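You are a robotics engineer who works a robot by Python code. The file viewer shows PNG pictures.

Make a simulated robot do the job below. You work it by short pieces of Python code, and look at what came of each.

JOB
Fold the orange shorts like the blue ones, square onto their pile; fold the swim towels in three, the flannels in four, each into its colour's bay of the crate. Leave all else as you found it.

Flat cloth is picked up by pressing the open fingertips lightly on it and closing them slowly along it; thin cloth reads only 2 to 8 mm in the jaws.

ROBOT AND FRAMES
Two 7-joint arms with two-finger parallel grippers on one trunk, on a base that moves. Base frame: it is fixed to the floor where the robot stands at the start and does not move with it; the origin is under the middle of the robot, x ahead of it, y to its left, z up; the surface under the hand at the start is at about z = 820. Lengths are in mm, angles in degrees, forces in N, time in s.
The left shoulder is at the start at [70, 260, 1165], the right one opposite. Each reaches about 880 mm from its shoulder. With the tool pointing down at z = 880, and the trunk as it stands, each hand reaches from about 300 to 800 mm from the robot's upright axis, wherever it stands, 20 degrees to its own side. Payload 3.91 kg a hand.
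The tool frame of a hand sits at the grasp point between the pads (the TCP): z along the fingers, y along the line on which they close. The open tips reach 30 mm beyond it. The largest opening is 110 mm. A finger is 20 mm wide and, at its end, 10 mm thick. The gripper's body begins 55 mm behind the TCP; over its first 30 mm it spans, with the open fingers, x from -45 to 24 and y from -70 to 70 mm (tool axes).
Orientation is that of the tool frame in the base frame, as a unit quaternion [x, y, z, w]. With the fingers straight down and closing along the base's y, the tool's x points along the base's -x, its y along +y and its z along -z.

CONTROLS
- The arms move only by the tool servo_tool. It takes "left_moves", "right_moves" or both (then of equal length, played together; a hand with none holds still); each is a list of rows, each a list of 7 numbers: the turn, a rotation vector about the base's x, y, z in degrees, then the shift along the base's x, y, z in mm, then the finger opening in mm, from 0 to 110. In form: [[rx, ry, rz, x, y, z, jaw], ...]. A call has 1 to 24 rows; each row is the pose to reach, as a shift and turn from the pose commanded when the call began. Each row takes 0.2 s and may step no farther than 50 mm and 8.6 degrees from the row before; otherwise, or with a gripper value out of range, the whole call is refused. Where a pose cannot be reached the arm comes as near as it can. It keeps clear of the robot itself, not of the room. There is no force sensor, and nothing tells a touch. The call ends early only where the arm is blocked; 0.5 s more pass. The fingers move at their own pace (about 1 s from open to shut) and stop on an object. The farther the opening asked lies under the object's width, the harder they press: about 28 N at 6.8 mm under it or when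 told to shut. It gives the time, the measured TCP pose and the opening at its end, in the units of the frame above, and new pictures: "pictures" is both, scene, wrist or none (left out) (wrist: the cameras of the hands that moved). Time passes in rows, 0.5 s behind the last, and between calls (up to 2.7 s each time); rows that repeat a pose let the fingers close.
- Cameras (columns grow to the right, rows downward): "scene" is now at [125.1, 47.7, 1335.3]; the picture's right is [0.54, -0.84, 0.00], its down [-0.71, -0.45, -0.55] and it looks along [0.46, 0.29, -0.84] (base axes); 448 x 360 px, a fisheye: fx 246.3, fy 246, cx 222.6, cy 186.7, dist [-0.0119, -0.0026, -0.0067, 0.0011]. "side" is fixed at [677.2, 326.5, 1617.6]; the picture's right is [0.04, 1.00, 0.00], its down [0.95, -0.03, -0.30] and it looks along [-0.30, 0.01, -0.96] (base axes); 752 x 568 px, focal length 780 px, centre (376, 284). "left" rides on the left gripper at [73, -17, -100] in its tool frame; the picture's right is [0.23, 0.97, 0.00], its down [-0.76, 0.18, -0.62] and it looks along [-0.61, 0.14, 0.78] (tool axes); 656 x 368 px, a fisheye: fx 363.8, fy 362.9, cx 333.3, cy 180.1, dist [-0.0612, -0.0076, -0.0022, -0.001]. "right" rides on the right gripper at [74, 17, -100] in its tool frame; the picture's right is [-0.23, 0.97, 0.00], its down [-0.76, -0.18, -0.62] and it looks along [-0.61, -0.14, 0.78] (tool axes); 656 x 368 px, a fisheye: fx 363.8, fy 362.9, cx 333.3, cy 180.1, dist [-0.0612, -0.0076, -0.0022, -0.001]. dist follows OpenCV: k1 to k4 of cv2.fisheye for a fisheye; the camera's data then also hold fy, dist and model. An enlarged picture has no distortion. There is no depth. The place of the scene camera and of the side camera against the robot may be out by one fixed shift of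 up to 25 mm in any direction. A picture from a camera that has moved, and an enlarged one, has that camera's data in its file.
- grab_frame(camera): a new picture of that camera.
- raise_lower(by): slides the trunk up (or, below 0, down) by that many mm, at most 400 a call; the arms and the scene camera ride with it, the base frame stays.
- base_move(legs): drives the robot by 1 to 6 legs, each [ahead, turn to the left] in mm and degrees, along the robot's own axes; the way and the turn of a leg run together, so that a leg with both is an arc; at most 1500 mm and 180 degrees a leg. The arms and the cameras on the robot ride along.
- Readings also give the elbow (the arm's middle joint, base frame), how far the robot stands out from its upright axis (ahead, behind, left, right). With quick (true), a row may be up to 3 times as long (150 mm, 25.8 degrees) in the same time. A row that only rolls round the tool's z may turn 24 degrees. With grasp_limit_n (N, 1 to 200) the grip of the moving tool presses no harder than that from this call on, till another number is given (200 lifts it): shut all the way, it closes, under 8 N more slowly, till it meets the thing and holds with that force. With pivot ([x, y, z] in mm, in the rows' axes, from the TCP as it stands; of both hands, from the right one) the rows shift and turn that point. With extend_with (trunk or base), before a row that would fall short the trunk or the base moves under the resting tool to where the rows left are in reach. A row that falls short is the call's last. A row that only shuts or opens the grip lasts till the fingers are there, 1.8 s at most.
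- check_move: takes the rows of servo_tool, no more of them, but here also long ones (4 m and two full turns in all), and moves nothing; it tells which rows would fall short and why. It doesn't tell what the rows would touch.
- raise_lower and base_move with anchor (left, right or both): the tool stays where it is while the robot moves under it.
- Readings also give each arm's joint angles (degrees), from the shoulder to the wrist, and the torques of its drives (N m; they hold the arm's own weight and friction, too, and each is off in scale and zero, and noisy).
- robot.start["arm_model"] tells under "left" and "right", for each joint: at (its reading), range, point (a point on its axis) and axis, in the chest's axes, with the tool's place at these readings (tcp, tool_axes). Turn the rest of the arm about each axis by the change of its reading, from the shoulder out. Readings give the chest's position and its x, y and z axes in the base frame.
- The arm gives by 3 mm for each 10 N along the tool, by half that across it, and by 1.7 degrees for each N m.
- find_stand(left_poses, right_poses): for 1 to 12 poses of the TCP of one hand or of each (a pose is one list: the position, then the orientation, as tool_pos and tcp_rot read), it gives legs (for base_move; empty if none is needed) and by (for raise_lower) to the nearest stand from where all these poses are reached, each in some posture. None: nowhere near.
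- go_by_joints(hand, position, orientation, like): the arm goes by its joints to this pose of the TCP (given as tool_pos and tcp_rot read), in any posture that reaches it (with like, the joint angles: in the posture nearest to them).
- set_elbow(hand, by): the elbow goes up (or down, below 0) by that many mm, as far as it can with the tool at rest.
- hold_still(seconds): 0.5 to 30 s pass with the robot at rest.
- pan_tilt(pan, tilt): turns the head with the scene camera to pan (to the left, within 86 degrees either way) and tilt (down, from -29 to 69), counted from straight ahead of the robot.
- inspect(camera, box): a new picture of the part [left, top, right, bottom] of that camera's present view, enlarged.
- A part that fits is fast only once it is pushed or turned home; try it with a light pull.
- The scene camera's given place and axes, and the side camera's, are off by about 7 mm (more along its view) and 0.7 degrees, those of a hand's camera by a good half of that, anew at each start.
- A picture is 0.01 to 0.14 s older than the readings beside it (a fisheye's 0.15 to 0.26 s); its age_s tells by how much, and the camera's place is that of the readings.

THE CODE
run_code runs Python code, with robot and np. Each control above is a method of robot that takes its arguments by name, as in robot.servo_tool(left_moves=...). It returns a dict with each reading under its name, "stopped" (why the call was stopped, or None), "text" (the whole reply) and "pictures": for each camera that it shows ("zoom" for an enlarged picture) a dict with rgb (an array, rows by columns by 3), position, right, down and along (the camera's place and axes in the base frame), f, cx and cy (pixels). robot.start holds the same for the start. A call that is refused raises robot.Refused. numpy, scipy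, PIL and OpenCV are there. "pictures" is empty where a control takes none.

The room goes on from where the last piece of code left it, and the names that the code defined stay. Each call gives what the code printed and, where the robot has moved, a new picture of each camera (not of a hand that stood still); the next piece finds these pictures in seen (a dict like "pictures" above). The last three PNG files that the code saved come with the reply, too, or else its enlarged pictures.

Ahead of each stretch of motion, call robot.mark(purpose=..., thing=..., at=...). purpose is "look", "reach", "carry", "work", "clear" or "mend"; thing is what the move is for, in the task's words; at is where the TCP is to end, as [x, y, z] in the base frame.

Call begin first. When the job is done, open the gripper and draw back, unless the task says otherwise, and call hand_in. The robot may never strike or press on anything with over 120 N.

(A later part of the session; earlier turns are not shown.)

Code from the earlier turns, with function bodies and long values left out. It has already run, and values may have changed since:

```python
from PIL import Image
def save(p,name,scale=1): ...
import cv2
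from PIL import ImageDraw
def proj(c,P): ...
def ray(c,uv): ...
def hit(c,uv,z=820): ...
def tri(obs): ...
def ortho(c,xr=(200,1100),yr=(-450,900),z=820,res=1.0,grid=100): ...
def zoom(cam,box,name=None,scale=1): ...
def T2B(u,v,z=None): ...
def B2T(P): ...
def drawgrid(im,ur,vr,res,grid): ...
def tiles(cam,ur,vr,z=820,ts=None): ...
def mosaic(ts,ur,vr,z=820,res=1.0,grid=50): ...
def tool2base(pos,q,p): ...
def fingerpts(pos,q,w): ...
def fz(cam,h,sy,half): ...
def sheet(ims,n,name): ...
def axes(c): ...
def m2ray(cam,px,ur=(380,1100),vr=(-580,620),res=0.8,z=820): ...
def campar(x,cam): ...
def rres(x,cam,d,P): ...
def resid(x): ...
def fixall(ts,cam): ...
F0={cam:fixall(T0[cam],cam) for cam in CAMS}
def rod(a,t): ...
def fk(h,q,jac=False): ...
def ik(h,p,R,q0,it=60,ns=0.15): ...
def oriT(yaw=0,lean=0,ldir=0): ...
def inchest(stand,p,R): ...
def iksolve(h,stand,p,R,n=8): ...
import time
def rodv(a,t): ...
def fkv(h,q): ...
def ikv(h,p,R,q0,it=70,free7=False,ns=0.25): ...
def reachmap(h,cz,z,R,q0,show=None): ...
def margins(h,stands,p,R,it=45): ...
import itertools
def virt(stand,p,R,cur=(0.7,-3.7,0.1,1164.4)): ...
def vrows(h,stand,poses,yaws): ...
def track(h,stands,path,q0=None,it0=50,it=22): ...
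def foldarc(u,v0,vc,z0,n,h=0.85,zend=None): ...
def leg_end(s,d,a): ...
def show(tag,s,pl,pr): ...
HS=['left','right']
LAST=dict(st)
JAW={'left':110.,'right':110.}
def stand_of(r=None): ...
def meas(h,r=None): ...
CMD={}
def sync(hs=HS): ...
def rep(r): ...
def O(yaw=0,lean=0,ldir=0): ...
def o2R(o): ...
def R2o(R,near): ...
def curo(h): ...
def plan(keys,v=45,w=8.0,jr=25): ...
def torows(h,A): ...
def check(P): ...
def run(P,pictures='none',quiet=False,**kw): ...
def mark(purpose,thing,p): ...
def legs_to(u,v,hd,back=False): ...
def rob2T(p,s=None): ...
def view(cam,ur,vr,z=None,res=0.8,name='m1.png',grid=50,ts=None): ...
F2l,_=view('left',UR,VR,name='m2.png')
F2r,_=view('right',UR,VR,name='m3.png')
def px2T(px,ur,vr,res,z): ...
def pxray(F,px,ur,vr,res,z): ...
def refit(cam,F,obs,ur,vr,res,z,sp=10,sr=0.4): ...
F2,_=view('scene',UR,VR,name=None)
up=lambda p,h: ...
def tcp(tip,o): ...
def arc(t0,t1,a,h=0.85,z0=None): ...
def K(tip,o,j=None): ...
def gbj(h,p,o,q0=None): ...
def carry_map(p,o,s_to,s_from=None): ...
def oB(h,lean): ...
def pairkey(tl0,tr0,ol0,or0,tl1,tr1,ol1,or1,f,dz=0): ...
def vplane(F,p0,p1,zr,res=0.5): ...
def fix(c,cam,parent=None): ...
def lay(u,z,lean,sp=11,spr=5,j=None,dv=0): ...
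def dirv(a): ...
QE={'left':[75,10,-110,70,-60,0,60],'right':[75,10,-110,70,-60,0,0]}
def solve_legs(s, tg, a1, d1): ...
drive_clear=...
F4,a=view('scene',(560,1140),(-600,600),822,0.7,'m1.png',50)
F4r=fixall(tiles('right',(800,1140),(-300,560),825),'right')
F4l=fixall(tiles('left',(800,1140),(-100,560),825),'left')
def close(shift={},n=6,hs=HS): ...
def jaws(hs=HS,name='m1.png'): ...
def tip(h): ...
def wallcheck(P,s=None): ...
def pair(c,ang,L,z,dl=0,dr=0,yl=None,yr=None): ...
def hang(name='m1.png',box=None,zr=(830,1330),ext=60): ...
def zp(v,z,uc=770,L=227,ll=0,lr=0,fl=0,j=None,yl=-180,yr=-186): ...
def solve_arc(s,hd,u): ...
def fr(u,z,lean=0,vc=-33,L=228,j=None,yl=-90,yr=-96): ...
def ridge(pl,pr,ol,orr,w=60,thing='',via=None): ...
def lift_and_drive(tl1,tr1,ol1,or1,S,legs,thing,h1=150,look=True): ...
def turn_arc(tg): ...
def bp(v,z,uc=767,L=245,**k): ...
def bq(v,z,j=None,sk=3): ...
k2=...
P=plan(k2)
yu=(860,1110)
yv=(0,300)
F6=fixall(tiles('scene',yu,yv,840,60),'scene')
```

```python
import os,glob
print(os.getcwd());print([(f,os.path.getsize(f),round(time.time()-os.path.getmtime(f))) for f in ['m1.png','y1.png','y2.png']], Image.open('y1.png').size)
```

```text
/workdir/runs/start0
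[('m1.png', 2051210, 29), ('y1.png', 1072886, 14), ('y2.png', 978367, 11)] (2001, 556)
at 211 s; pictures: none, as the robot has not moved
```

View /workdir/runs/start0/y1.png

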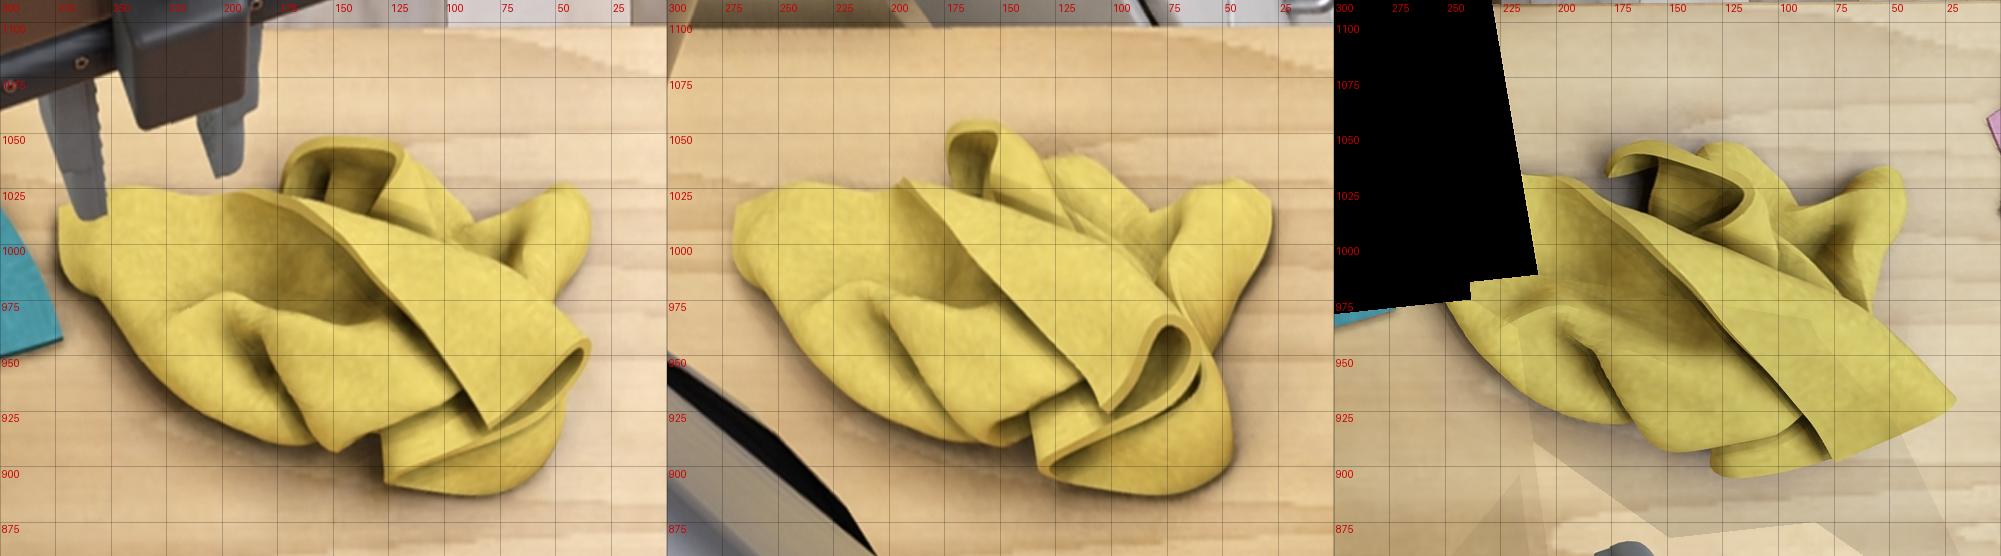

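View /workdir/runs/start0/y2.png

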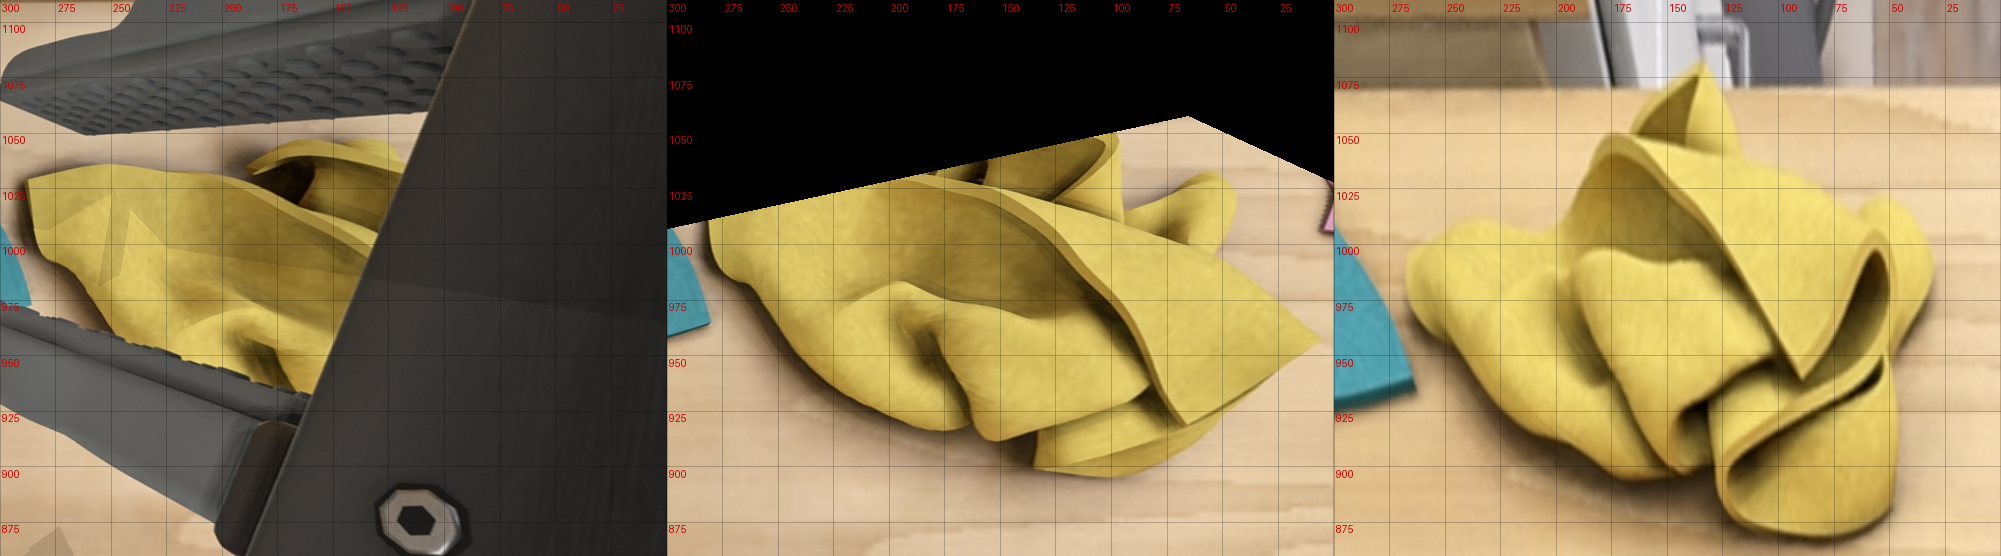

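```python
def triM(obs,ur,vr,res,z):
    A=np.zeros((3,3));b=np.zeros(3);L=[]
    for F,px in obs:
        d=pxray(F,px,ur,vr,res,z);M=np.eye(3)-np.outer(d,d);A+=M;b+=M@F[0]['position'];L.append((M,F[0]['position']))
    Pt=np.linalg.solve(A,b);return B2T(Pt),[round(float(np.linalg.norm(M@(Pt-c))),1) for M,c in L]
F0s=F0['scene']
for n,o in dict(Y1=[(F4,(487,429)),(F6,(441,411)),(F4r,(498,459)),(F2l,(518,427)),(F0s,(469,381))],
  loop=[(F4,(585,342)),(F6,(505,316)),(F0s,(542,232)),(F2l,(653,340)),(F4r,(622,402))],
  nearfold=[(F4,(386,484)),(F6,(373,467)),(F4r,(378,468)),(F2l,(367,466))],
  lobe=[(F4,(337,451)),(F6,(333,446)),(F4r,(331,450)),(F2l,(328,440))],
  Y2=[(F4,(58,207)),(F6,(69,207)),(F4l,(27,181))]).items(): print(n,*triM(o,yu,yv,0.45,840))
def sweep(Fs,ur,vr,zs,res=0.8,win=13):
    best=None;S=[]
    for z in zs:
        G=[]
        for F in Fs:
            im=np.asarray(mosaic(F,ur,vr,z,res,0)).astype(np.float32);ok=im.sum(2)>10;g=np.log(im.mean(2)+20)
            g=cv2.GaussianBlur(g,(0,0),0.9);g=g-cv2.GaussianBlur(g,(0,0),5);G.append((g,ok))
        sc=[]
        for (a,oa),(b,ob) in itertools.combinations(G,2):
            bx=lambda x:cv2.GaussianBlur(x,(0,0),win/3)
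            sc.append(np.where(oa&ob,bx(a*b)/np.sqrt(bx(a*a)*bx(b*b)+1e-9),0))
        sc=np.sort(np.array(sc),0);S.append(sc[-max(1,len(sc)*2//3):].mean(0))
    S=np.array(S);return np.array(zs)[S.argmax(0)],S.max(0)
def showh(Z,C,ur,vr,res,lo=815,hi=900,thr=0.35,up_=2):
    im=cv2.applyColorMap(np.clip((Z-lo)/(hi-lo)*255,0,255).astype(np.uint8),cv2.COLORMAP_TURBO)[...,::-1].copy();im[C<thr]=60
    im=Image.fromarray(cv2.resize(im,None,fx=up_,fy=up_,interpolation=cv2.INTER_NEAREST));drawgrid(im,ur,vr,res/up_,25);d=ImageDraw.Draw(im)
    for i in range(12,Z.shape[0],22):
        for j in range(12,Z.shape[1],22):
            if C[i,j]>thr: d.text((j*up_-6,i*up_-5),str(int(Z[i,j]-819)),fill=(255,255,255))
    return im
hu=(870,1070);hv=(20,290)
Z,C=sweep([F4,F6,F4r,F2l,F2,F2r],hu,hv,list(range(818,900,2)))
sheet([showh(Z,C,hu,hv,0.8),mosaic(F4r,hu,hv,860,0.4,25)],2,'m1.png')
```

```text
Y1 [909.4  86.3 861.5] [2.8, 3.4, 0.5, 2.1, 2.3]
loop [937.6  49.8 882.1] [4.1, 1.9, 1.8, 2.4, 1.0]
nearfold [898.4 129.9 837.5] [6.3, 3.6, 0.9, 3.9]
lobe [909.2 150.4 839.3] [2.7, 0.5, 1.9, 3.4]
Y2 [1027.2  277.6  825.2] [2.6, 2.1, 1.3]
at 211 s; pictures: m1.png
```

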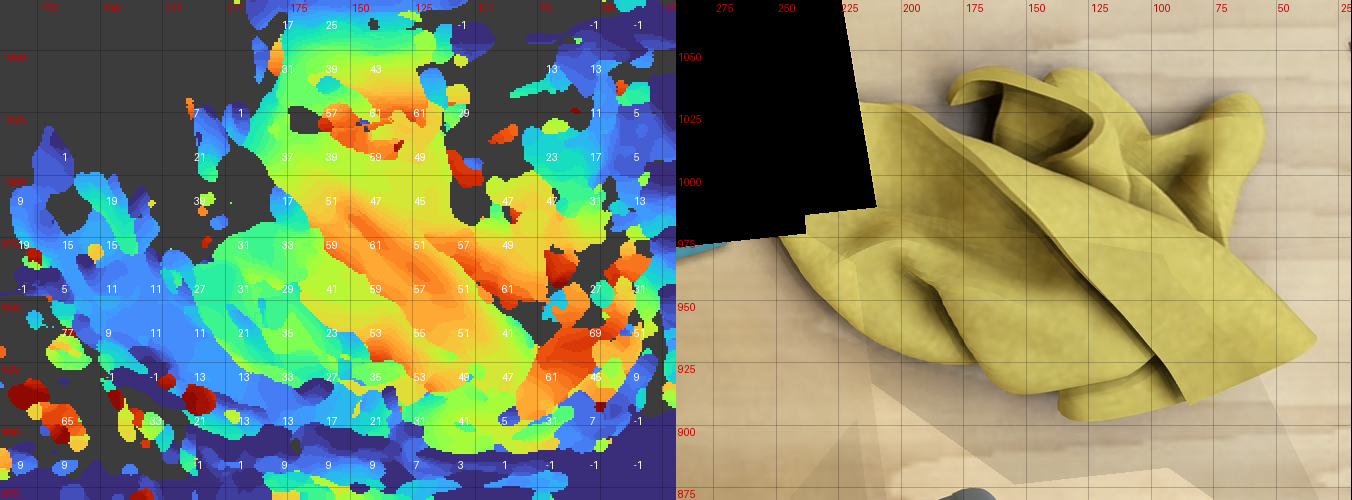

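```python
from scipy.optimize import minimize
def path_min(s,legs):
    ml=1e9;mc=1e9;back=1e9
    for d,a in legs:
        for f in np.linspace(0,1,9):
            t=leg_end(s,d*f,a*f);ml=min(ml,np.hypot(t[0]-450,t[1]-540),np.hypot(t[0]-460,t[1]+515))
            c,sn=np.cos(np.radians(t[2])),np.sin(np.radians(t[2]))
            mc=min(mc,*[440-(t[0]+x*c-y*sn) for x in(-88,-250) for y in(115,-115)]);back=min(back,t[0])
        s=t
    return s,ml,mc,back
def route(tg,s=None,nl=2,tries=30,mcmin=52):
    s=s or stand_of();best=None;rg=np.random.default_rng(1)
    def f(x):
        legs=x.reshape(-1,2)*[100,30];e,ml,mc,bk=path_min(s,legs)
        return np.abs(legs[:,0]).sum()/100+np.abs(legs[:,1]).sum()/45+0.05*((e[0]-tg[0])**2+(e[1]-tg[1])**2+(8*(e[2]-tg[2]))**2)/4+0.1*max(0,330-ml)**2+0.1*max(0,mcmin-mc)**2+0.1*max(0,-20-bk)**2
    for i in range(tries):
        r=minimize(f,rg.normal(0,1.6,2*nl),method='BFGS',options=dict(maxiter=80))
        if best is None or r.fun<best.fun: best=r
    legs=np.round(best.x.reshape(-1,2)*[100,30],1).tolist();print('route',legs,round(best.fun,2));return legs
gY2=np.array([1012,263,820.]);oY2=O(-78);gY1=np.array([941,62,862.]);oY1=O(-128)
for s_ in [(450,60,8,1395),(450,60,10,1395),(450,40,12,1395),(450,90,5,1395),(450,60,10,1340)]:
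    print(s_,track('left',[s_],[(tcp(up(gY2,h),oY2),o2R(oY2)) for h in (0,200,400)],q0=QE['left'])[0].ravel(),track('right',[s_],[(tcp(up(gY1,h),oY1),o2R(oY1)) for h in (0,200,400)],q0=QE['right'])[0].ravel())
for bu in (150,190):
    s_=(bu,40,0,1395);pth=[(380,1240,-40),(375,1100,-40),(385,985,-35),(440,925,-20),(600,885,0),(850,829,22)]
    print(bu,track('left',[s_],[(tcp((u,160,z),O(-90,l,0)),oriT(-90,l,0)) for u,z,l in pth],q0=QE['left'])[0].ravel(),track('right',[s_],[(tcp((u,-80,z),O(-90,l,0)),oriT(-90,l,0)) for u,z,l in pth],q0=QE['right'])[0].ravel())
legs=route((450,60,10),tries=14);drive_clear(legs)
```

```text
(450, 60, 8, 1395) [22.7 16.3 17.4] [24.2 19.6 21.4]
(450, 60, 10, 1395) [18.  16.1 17.4] [24.6 19.8 21.3]
(450, 40, 12, 1395) [15.3 15.9 17. ] [24.5 19.7 21.3]
(450, 90, 5, 1395) [24.9 16.6 17.8] [24.4 19.7 21.3]
(450, 60, 10, 1340) [23.5 17.  17.4] [23.9 20.8 21.2]
150 [10.  14.  24.1 24.7 26.1 15.7] [10.  14.  24.1 24.7 26.  16. ]
190 [ 2.7  7.  17.7 23.3 25.3 26.8] [ 2.7  7.  17.7 23.4 25.3 26.6]
route [[-182.9, 142.9], [429.7, -90.2]] 11.35
clearance: wall 123, legs 352 (need 320), column 52; ends at [ 451.   59.   10. 1395.]
at 211 s; pictures: none, as the robot has not moved
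```

```python
for s_ in [(445,-110,14,1320),(445,-150,16,1300),(440,-170,18,1290),(440,-150,15,1270)]:
    print(s_,track('left',[s_],[(tcp(up(gY2,h),oY2),o2R(oY2)) for h in (0,150,300)],q0=QE['left'])[0].ravel(),track('right',[s_],[(tcp(up(gY1,h),oY1),o2R(oY1)) for h in (0,150,300)],q0=QE['right'])[0].ravel())
for tg in [(442,-115,14),(442,-150,15)]:
    legs=route(tg,tries=10,mcmin=50);drive_clear(legs)
```

```text
(445, -110, 14, 1320) [24.5 16.9 15.2] [ 9.4 12.1 11.9]
(445, -150, 16, 1300) [23.1 16.  13.6] [5.3 8.2 7.1]
(440, -170, 18, 1290) [ 8.6 15.5  9.9] [4.4 7.4 5.6]
(440, -150, 15, 1270) [22.5 15.8 11.9] [4.3 6.6 4.4]
route [[-112.1, 56.6], [200.1, -0.0]] 4.42
clearance: wall 296, legs 355 (need 320), column 56; ends at [ 442. -117.   14. 1395.]
route [[-33.4, 57.6], [125.3, -0.0]] 2.9
clearance: wall 326, legs 355 (need 320), column 53; ends at [ 442. -152.   15. 1395.]
at 211 s; pictures: none, as the robot has not moved
```

```python
legs=route((442,-125,15),tries=8,mcmin=50)
if drive_clear(legs):
    mark('reach','yellow swim towel',tcp(gY2,oY2));r=robot.base_move(legs=legs);rep(r);sync()
    F7=fixall(tiles('scene',yu,yv,840,60),'scene')
    r=robot.raise_lower(by=-70);rep(r);sync()
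    P=plan([dict(left=K((gY2[0],gY2[1],925),O(-100),40),right=K((900,30,950),O(-135),44)),dict(left=K(up(gY2,50),oY2,40),right=K(up(gY1,50),oY1,44),v=35)])
    if check(P):
        r=run(P)
        F7l,a=view('left',(950,1070),(200,320),826,0.2,None,10);F7r,b=view('right',(880,1000),(10,130),870,0.2,None,10)
        sheet([a,b,mosaic(F7,yu,yv,840,0.45,25)],3,'m1.png') if False else sheet([a,b],2,'m1.png')
        mosaic(F7,yu,yv,840,0.45,25).save('m2.png')
```

```text
route [[-85.6, 57.6], [175.6, -0.0]] 3.93
clearance: wall 301, legs 355 (need 320), column 53; ends at [ 442. -127.   15. 1395.]
t 215.9 stand [ 444.1 -130.9   14.3 1394.3]
  left [ 927.1  199.4 1021.5] err [ 36.8 622.5   1.9] ang 57.0 w 35.5 q [  93   20 -120   88  -61    4   20]
  right [ 789.8   -2.  1018.9] err [143.3 415.3  -0.7] ang 57.3 w 35.4 q [  88   -9 -112  103  -70   -6  -21]
t 217.3 stand [ 444.  -130.8   14.3 1326.3]
  left [927.3 199.9 950.8] err [  0.3   0.4 -70.7] ang 0.0 w 35.5 q [  93   20 -120   88  -61    4   20]
  right [790.   -0.7 950.1] err [  0.2   1.3 -68.8] ang 0.2 w 35.4 q [  88  -10 -112  103  -70   -7  -21]
check(6 rows): every row is in reach
t 220.1 stand [ 444.  -130.8   14.3 1326.3]
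  left [1011.2  263.6  900.1] err [-0.8  0.6  0.1] ang 0.2 w 39.7 q [  82   11 -117   44  -64   14   36]
  right [941.3  61.7 941.9] err [ 0.3 -0.3 -0.1] ang 0.3 w 43.8 q [  88  -15 -117   62  -65   10  -48]
at 220 s; pictures: scene, right, left, side, m1.png, m2.png
```

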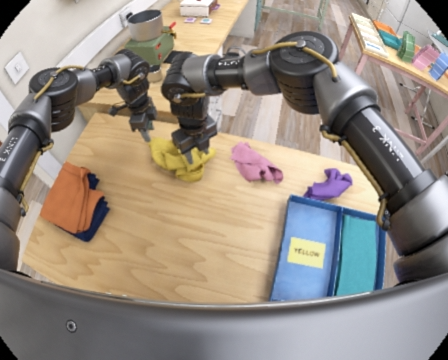

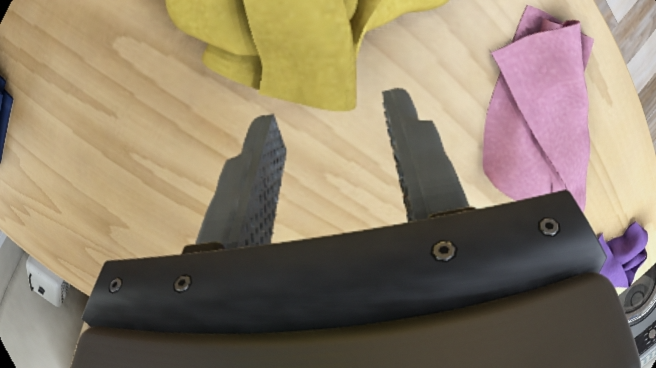

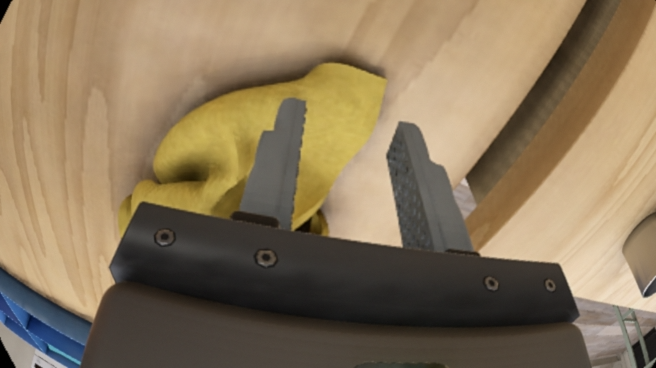

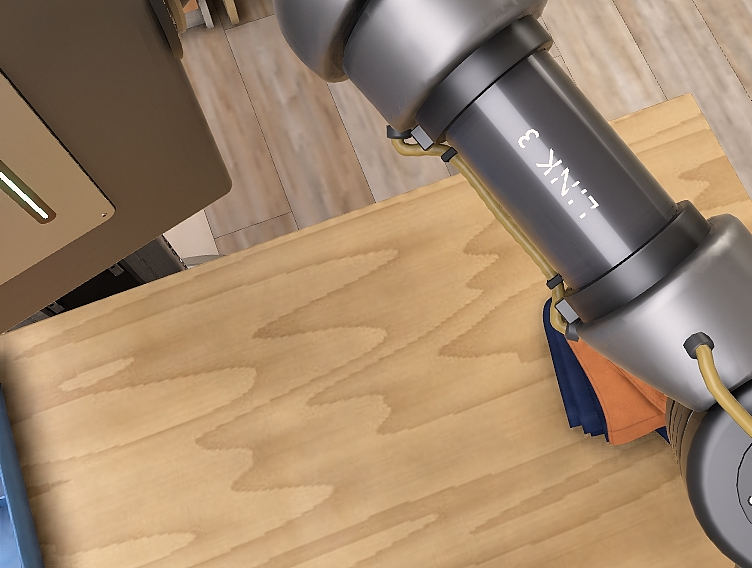

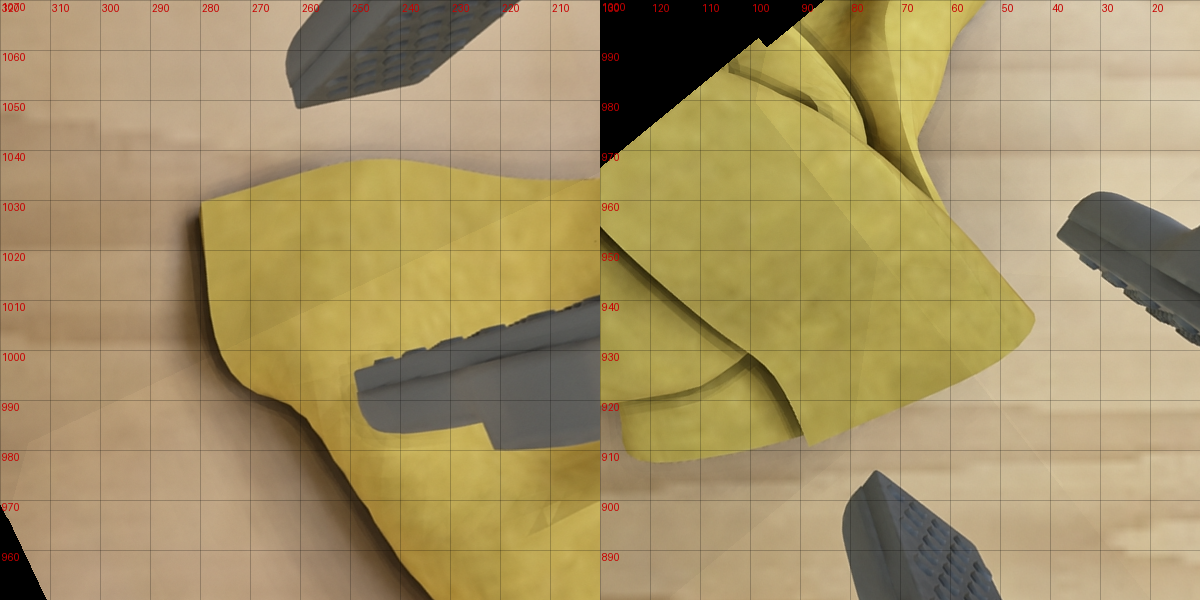

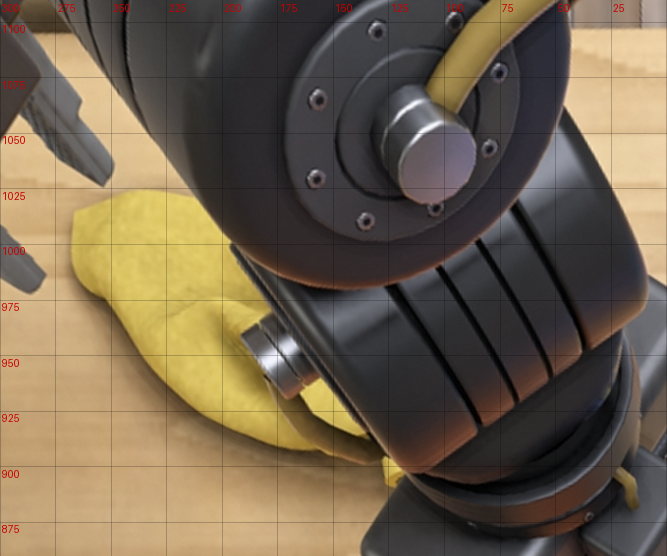

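```python
gY2=np.array([1023,264,818.5]);oY2=O(-81,6,189);gY1=np.array([941.5,62,862.]);oY1=O(-133)
P=plan([dict(left=K(up(gY2,14),oY2,34),right=K(up(gY1,16),oY1,44),v=20),dict(left=K(gY2,oY2,34),right=K(gY1,oY1,44),v=7)])
if check(P):
    r=run(P);jaws(name='m1.png')
```

```text
check(5 rows): left hand would fall short: row 2, 3, 4, 5 (row 2: joint 3 at its end (1 is at the shoulder); short by 7.0 mm and 1.0 degrees; another posture of the arm reaches the last pose; with extend_with the robot looks for a place from which the rows are in reach)
at 220 s; pictures: scene, side
```

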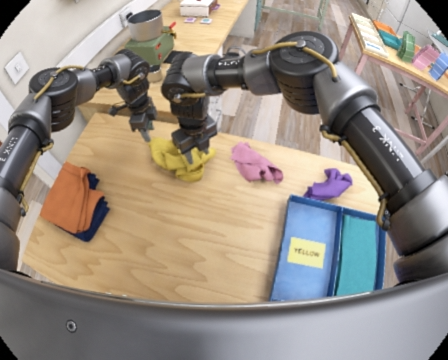

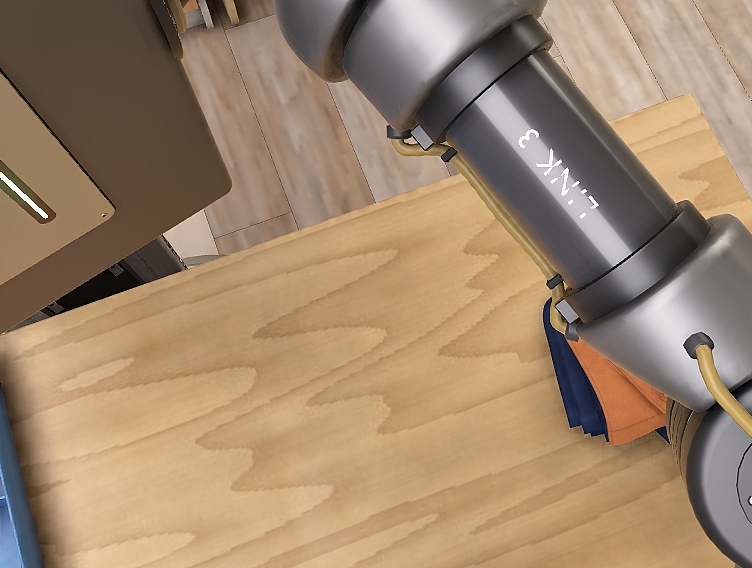

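```python
r=robot.raise_lower(by=-28);rep(r);sync()
oY2=O(-81,4,189)
P=plan([dict(left=K(up(gY2,13),oY2,34),right=K(up(gY1,13),oY1,44),v=10),dict(left=K(gY2,oY2,34),right=K(gY1,oY1,44),v=7)])
if check(P):
    r=run(P);jaws(name='m1.png')
```

```text
t 221.1 stand [ 444.  -130.8   14.3 1295.8]
  left [1011.5  264.9  872.3] err [ -0.5   1.9 -27.7] ang 0.2 w 39.7 q [  83   11 -119   46  -62   15   37]
  right [940.3  61.2 914.2] err [ -0.7  -0.8 -27.8] ang 0.3 w 43.8 q [  88  -15 -118   62  -64   11  -48]
check(4 rows): every row is in reach
t 223.3 stand [ 444.  -130.8   14.3 1296.2]
  left [1024.7  263.5  852.9] err [-0.4 -0.8  4.5] ang 0.4 w 33.5 q [  77   -2 -144   18  -56   44   34]
  right [942.7  62.4 891.9] err [ 1.2  0.4 -0.1] ang 0.1 w 43.8 q [  85  -16 -119   58  -64   10  -45]
at 223 s; pictures: scene, right, left, side, m1.png
```

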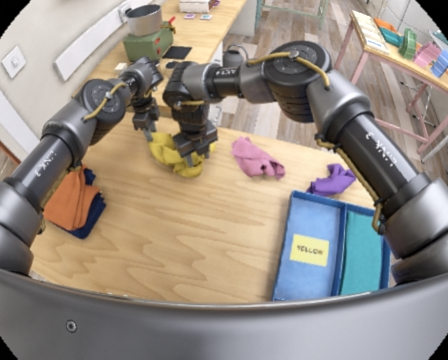

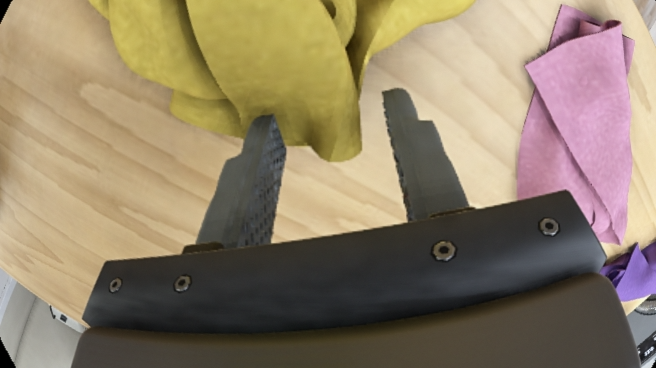

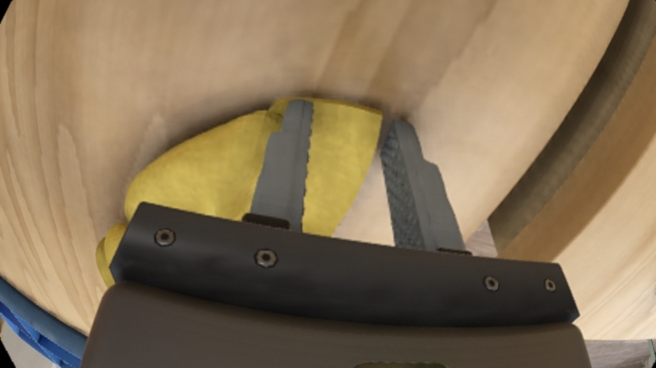

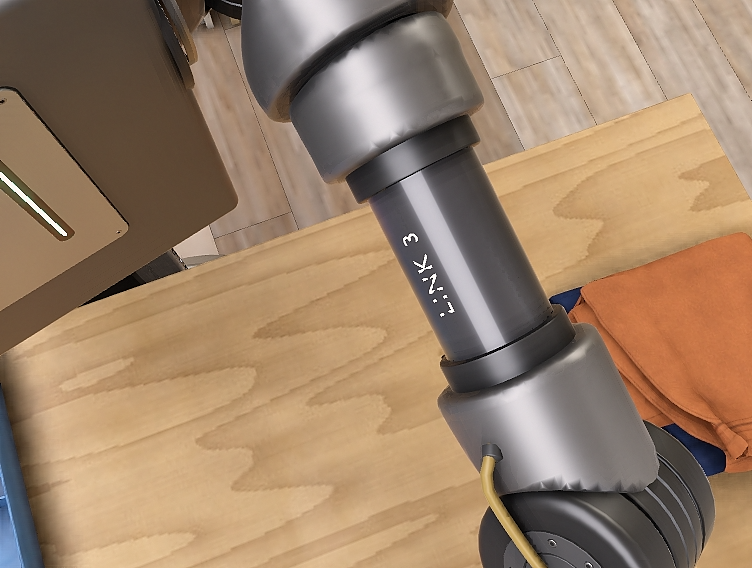

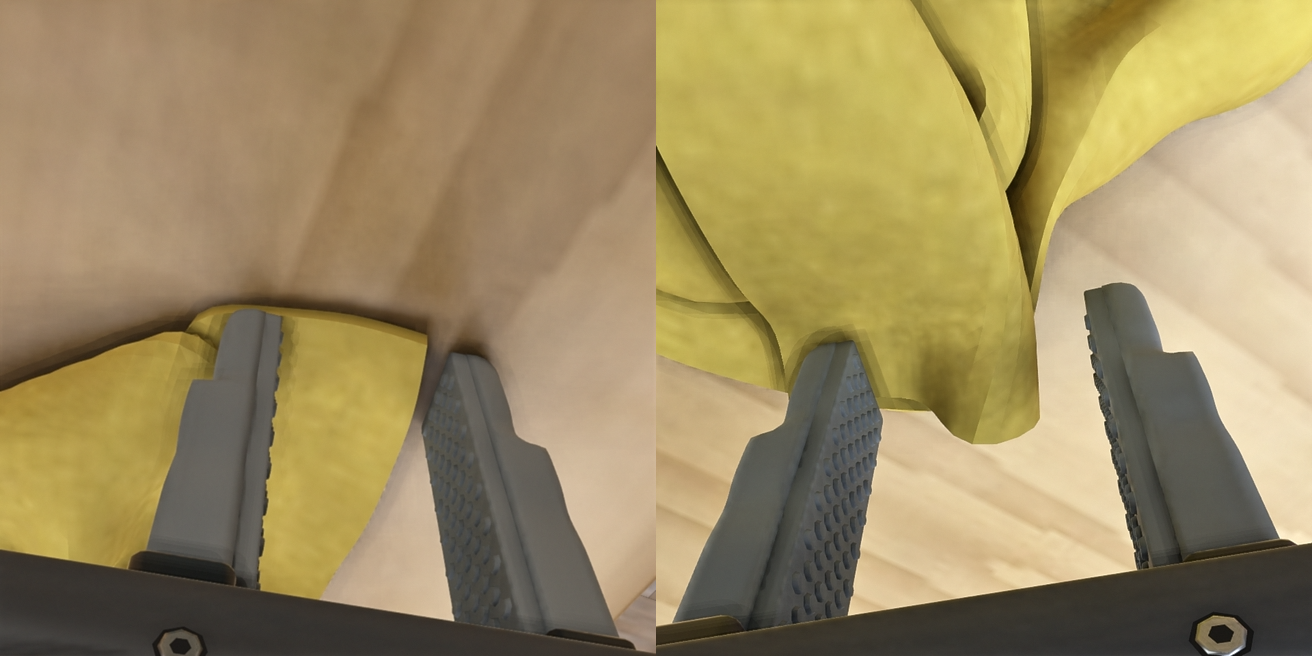

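```python
mark('work','yellow swim towel',CMD['left'][0])
r=close({'left':3*dirv(189)+[0,0,1.0],'right':np.array([0,0,-3.])},n=7);jaws(name='m1.png')
if min(LAST[h+'_width'] for h in HS)>1.5:
    P=plan([dict(left=(CMD['left'][0]+[-15,-5,110],O(-85),None),right=(CMD['right'][0]+[-5,-10,80],O(-120),None),v=22)])
    mark('carry','yellow swim towel',P['left'][-1][:3]);r=run(P);jaws(name='m2.png')
    save(zoom('scene',[125,95,235,205]),'m3.png',2)
```

```text
t 231.2 stand [ 444.  -130.8   14.3 1296.2]
  left [1021.8  263.8  852.6] err [-0.3 -0.   3.2] ang 0.4 w 6.4 q [  77   -2 -142   19  -58   43   33]
  right [942.8  63.6 889.7] err [1.3 1.6 0.7] ang 0.4 w 6.0 q [  85  -16 -119   57  -64   11  -45]
t 232.9 stand [ 444.  -130.8   14.3 1298.2]
  left [1006.5  257.8  959.9] err [-0.6 -1.   0.5] ang 0.2 w 5.8 q [  91   16 -113   58  -71   12   34]
  right [937.3  51.6 968.2] err [ 0.8 -0.4 -0.8] ang 0.1 w 5.6 q [  95  -12 -115   71  -67   13  -51]
at 233 s; pictures: scene, right, left, side, m1.png, m2.png, m3.png
```

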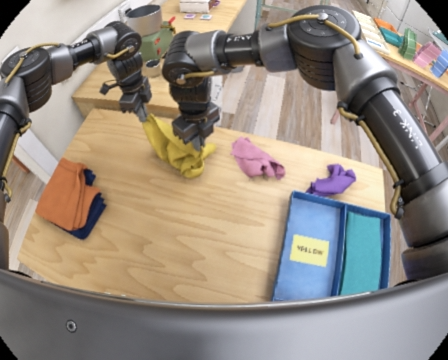

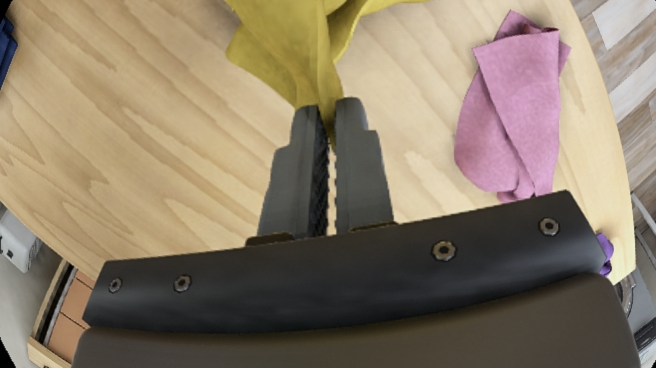

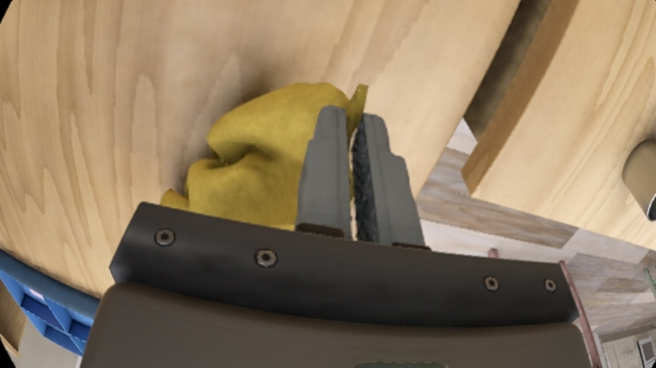

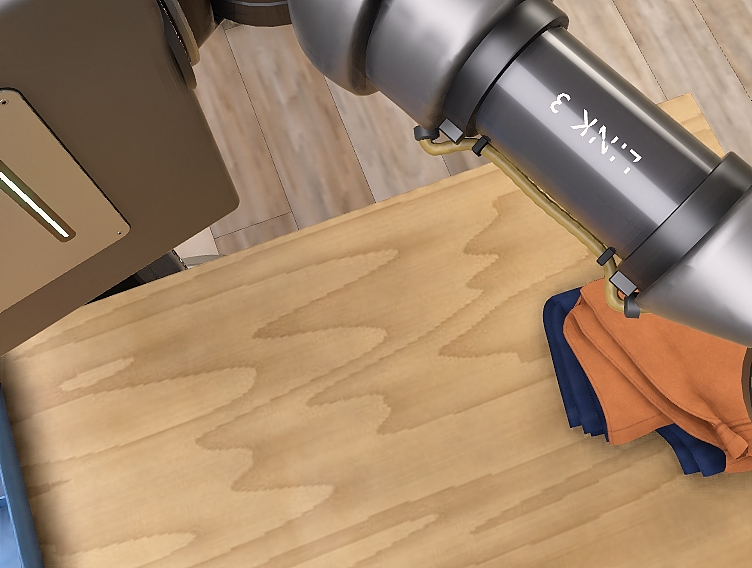

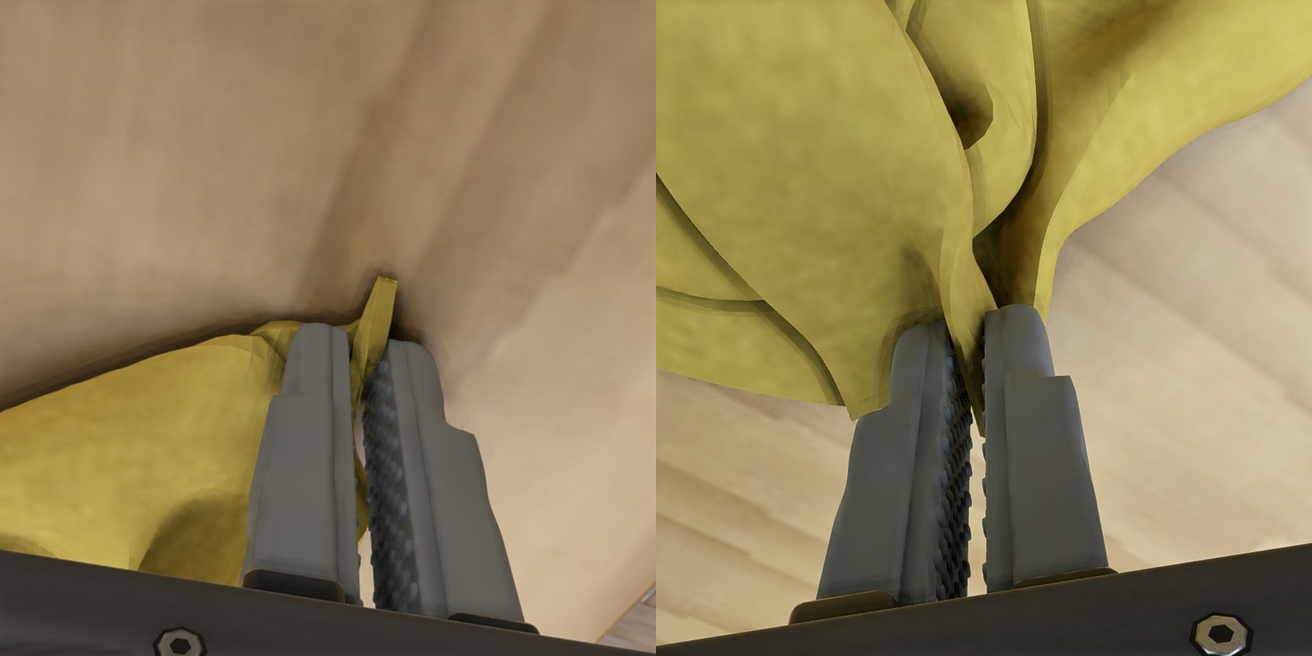

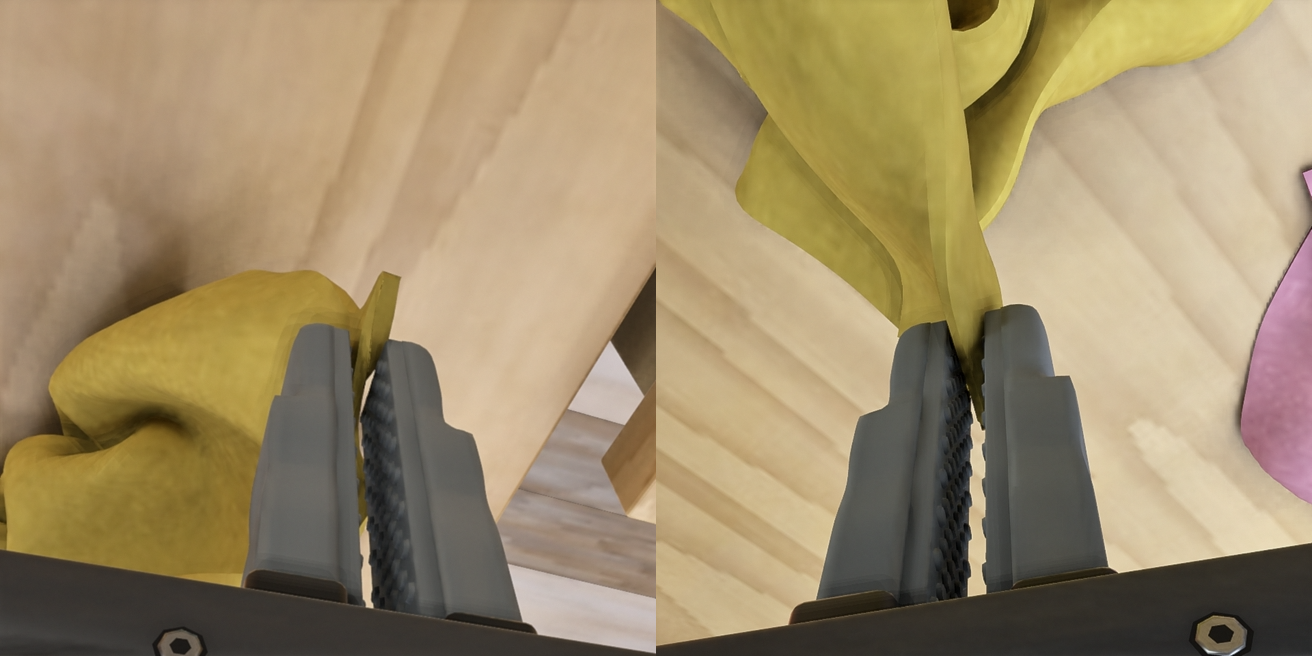

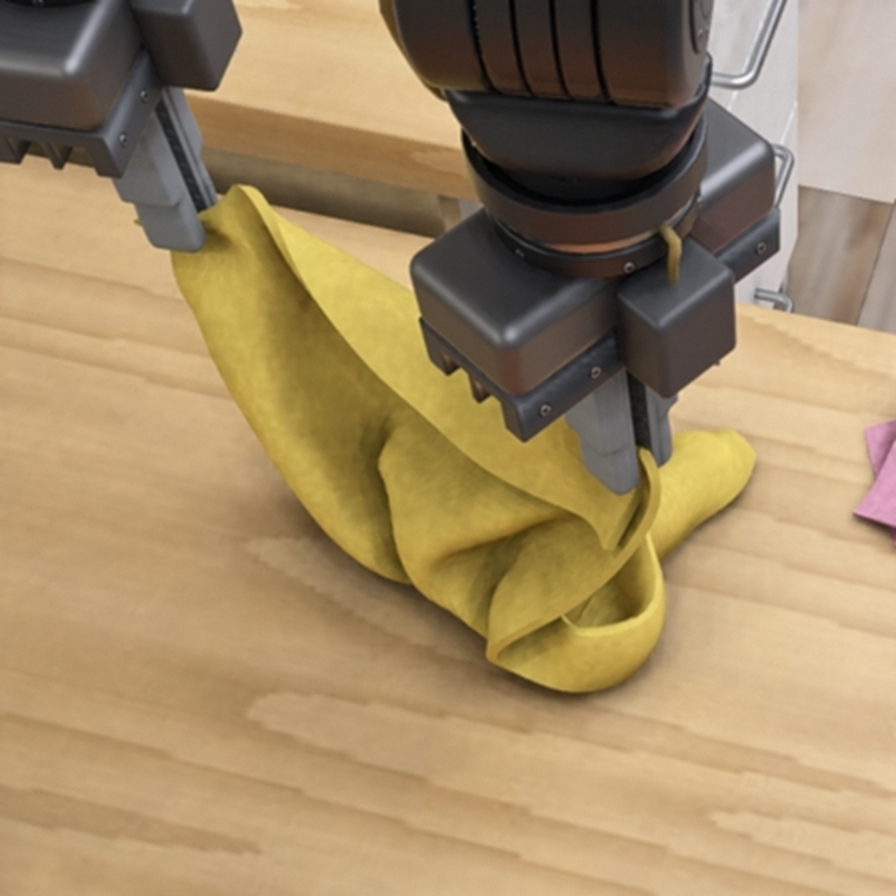

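```python
mark('carry','yellow swim towel',(380,52,1260))
r=robot.raise_lower(by=100);rep(r);sync()
for s_ in [(160,-120,0,1395),(150,-150,6,1395),(140,-168,0,1395),(140,-150,3,1395)]:
    pth=[(385,1230,-38),(378,1100,-38),(385,985,-35),(440,925,-20),(600,885,0),(850,829,25)]
    print(s_,track('left',[s_],[(tcp((u,52,z),O(-90,l,0)),oriT(-90,l,0)) for u,z,l in pth],q0=QE['left'])[0].ravel(),track('right',[s_],[(tcp((u,-182,z),O(-90,l,0)),oriT(-90,l,0)) for u,z,l in pth],q0=QE['right'])[0].ravel())
keys=[dict(pair((962,148),76,224,1140,yl=-98,yr=-110),v=30),dict(pair((945,125),84,232,1215),v=28),dict(pair((915,85),92,234,1240),v=28)]
P=plan(keys)
if check(P) and wallcheck(P):
    r=run(P);hang(zr=(830,1290))
```

```text
t 234.9 stand [ 444.  -130.8   14.3 1397.8]
  left [1006.6  258.9 1058.8] err [-0.5 -0.  99.4] ang 0.1 w 5.8 q [  91   16 -113   58  -71   12   34]
  right [ 940.3   52.9 1066.8] err [ 3.8  0.9 97.8] ang 0.3 w 5.6 q [  95  -12 -115   70  -66   13  -51]
(160, -120, 0, 1395) [ 3.9  7.5 19.  24.  26.5 30.6] [14.1 17.3 27.4 25.7 25.7 12. ]
(150, -150, 6, 1395) [10.3 13.6 22.7 23.2 26.4 13.1] [13.9 17.2 27.8 26.3 25.9 17.6]
(140, -168, 0, 1395) [ 5.8  9.3 20.7 23.3 27.4 30.5] [23.7 24.2 21.5 20.3 19.5 -6.8]
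(140, -150, 3, 1395) [ 9.4 12.7 22.8 23.4 26.7 18.3] [18.4 21.5 27.3 26.  25.7 -1.7]
check(10 rows): every row is in reach
wall clearance 315
t 238.9 stand [ 444.  -130.8   14.3 1396.3]
  left [ 911.2  201.3 1270.2] err [ 0.2 -0.6  0.2] ang 0.2 w 4.9 q [ 123   23 -118   99  -72   28   60]
  right [ 916.1  -32.7 1271.7] err [-3.  -0.7  1.7] ang 0.4 w 5.5 q [ 122    3 -108   98  -69   29  -72]
tips [ 911.1  201.4 1240.2] [ 916.1  -32.7 1241.7] apart 234.1
at 240 s; pictures: scene, right, left, side, m1.png
```

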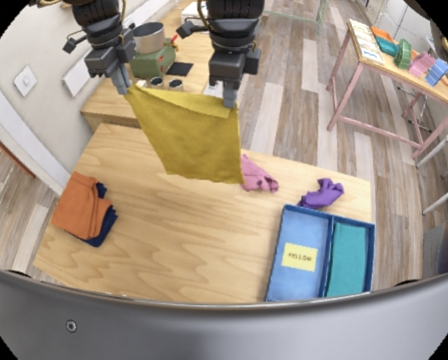

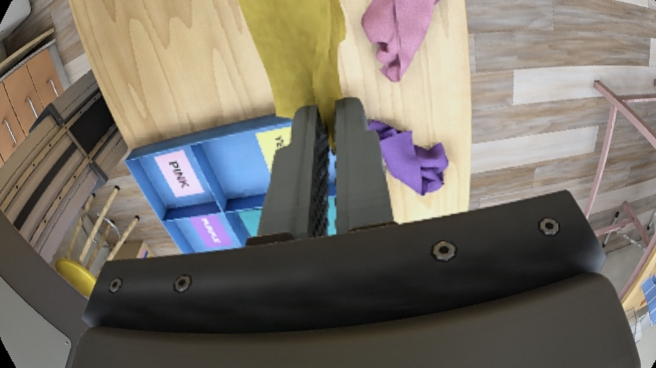

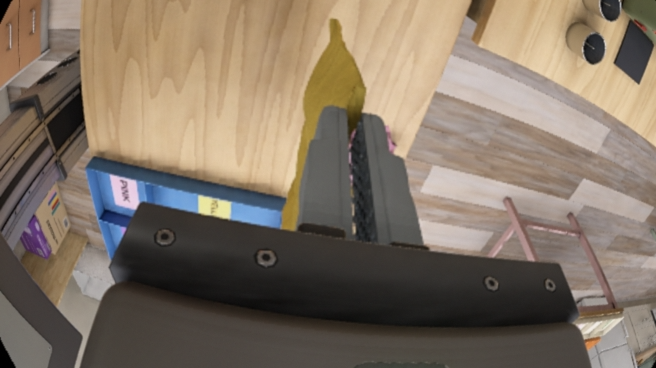

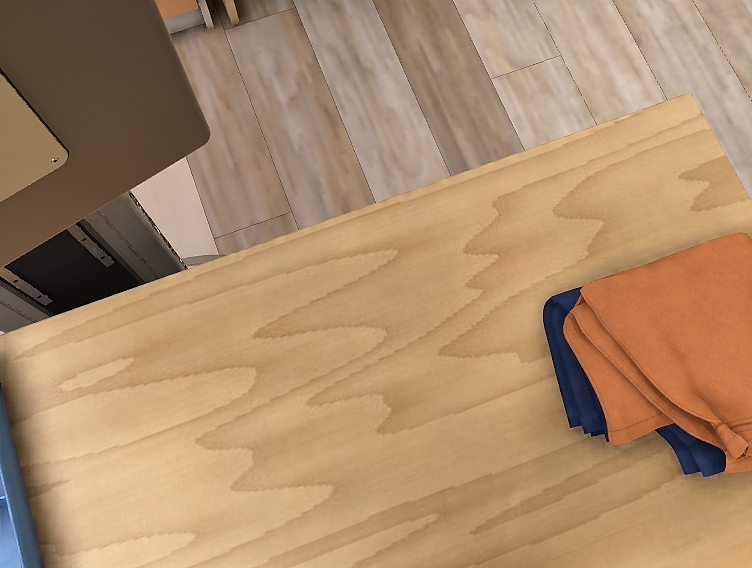

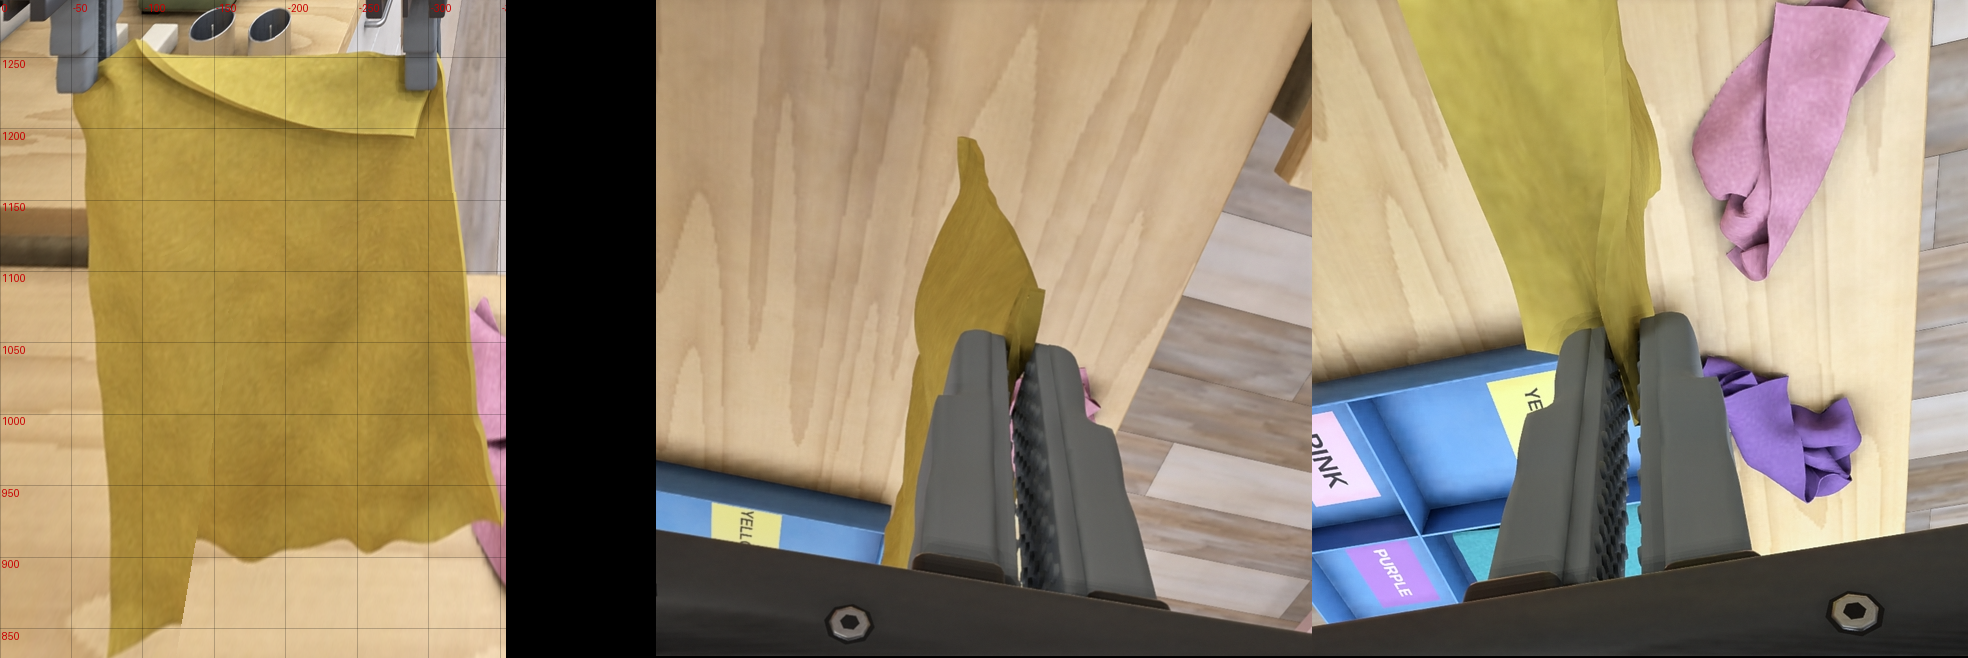

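```python
import inspect as _i
print(stand_of(), tip('left'), tip('right'), curo('left'), curo('right'), JAW)
```

```text
(np.float64(444.0496910670328), np.float64(-130.837769253655), 14.3, 1396.3) [ 910.9  201.9 1240. ] [ 919.1  -31.9 1240. ] [-88.   0.   0.] [-88.   0.   0.] {'left': 0.0, 'right': 0.0}
at 240 s; pictures: none, as the robot has not moved
```

```python
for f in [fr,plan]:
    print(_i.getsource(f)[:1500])
hang(zr=(830,1330))
sc=robot.grab_frame(camera='side')['pictures']['side'];Image.fromarray(sc['rgb']).save('side.png')
```

```text
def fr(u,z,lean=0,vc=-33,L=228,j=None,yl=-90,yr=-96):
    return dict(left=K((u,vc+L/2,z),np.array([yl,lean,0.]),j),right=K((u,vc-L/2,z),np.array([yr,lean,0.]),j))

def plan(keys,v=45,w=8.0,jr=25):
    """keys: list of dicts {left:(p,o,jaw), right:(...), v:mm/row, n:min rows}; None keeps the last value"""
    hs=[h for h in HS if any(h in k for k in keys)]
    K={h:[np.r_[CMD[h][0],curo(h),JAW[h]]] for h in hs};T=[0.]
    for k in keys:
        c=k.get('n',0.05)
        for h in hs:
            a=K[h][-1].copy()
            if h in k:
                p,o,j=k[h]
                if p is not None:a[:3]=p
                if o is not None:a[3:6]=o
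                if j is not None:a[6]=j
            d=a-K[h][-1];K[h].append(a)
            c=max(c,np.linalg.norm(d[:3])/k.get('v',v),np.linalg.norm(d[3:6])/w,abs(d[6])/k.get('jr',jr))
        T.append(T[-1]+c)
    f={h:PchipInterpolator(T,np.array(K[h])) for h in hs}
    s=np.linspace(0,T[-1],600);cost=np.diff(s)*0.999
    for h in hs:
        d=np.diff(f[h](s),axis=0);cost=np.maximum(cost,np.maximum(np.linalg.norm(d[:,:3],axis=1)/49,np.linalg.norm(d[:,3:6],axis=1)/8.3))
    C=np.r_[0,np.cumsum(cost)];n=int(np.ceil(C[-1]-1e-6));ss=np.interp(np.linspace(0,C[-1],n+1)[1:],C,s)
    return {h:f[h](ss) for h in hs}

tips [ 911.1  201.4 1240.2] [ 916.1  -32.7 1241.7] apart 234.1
at 241 s; pictures: m1.png, side.png
```

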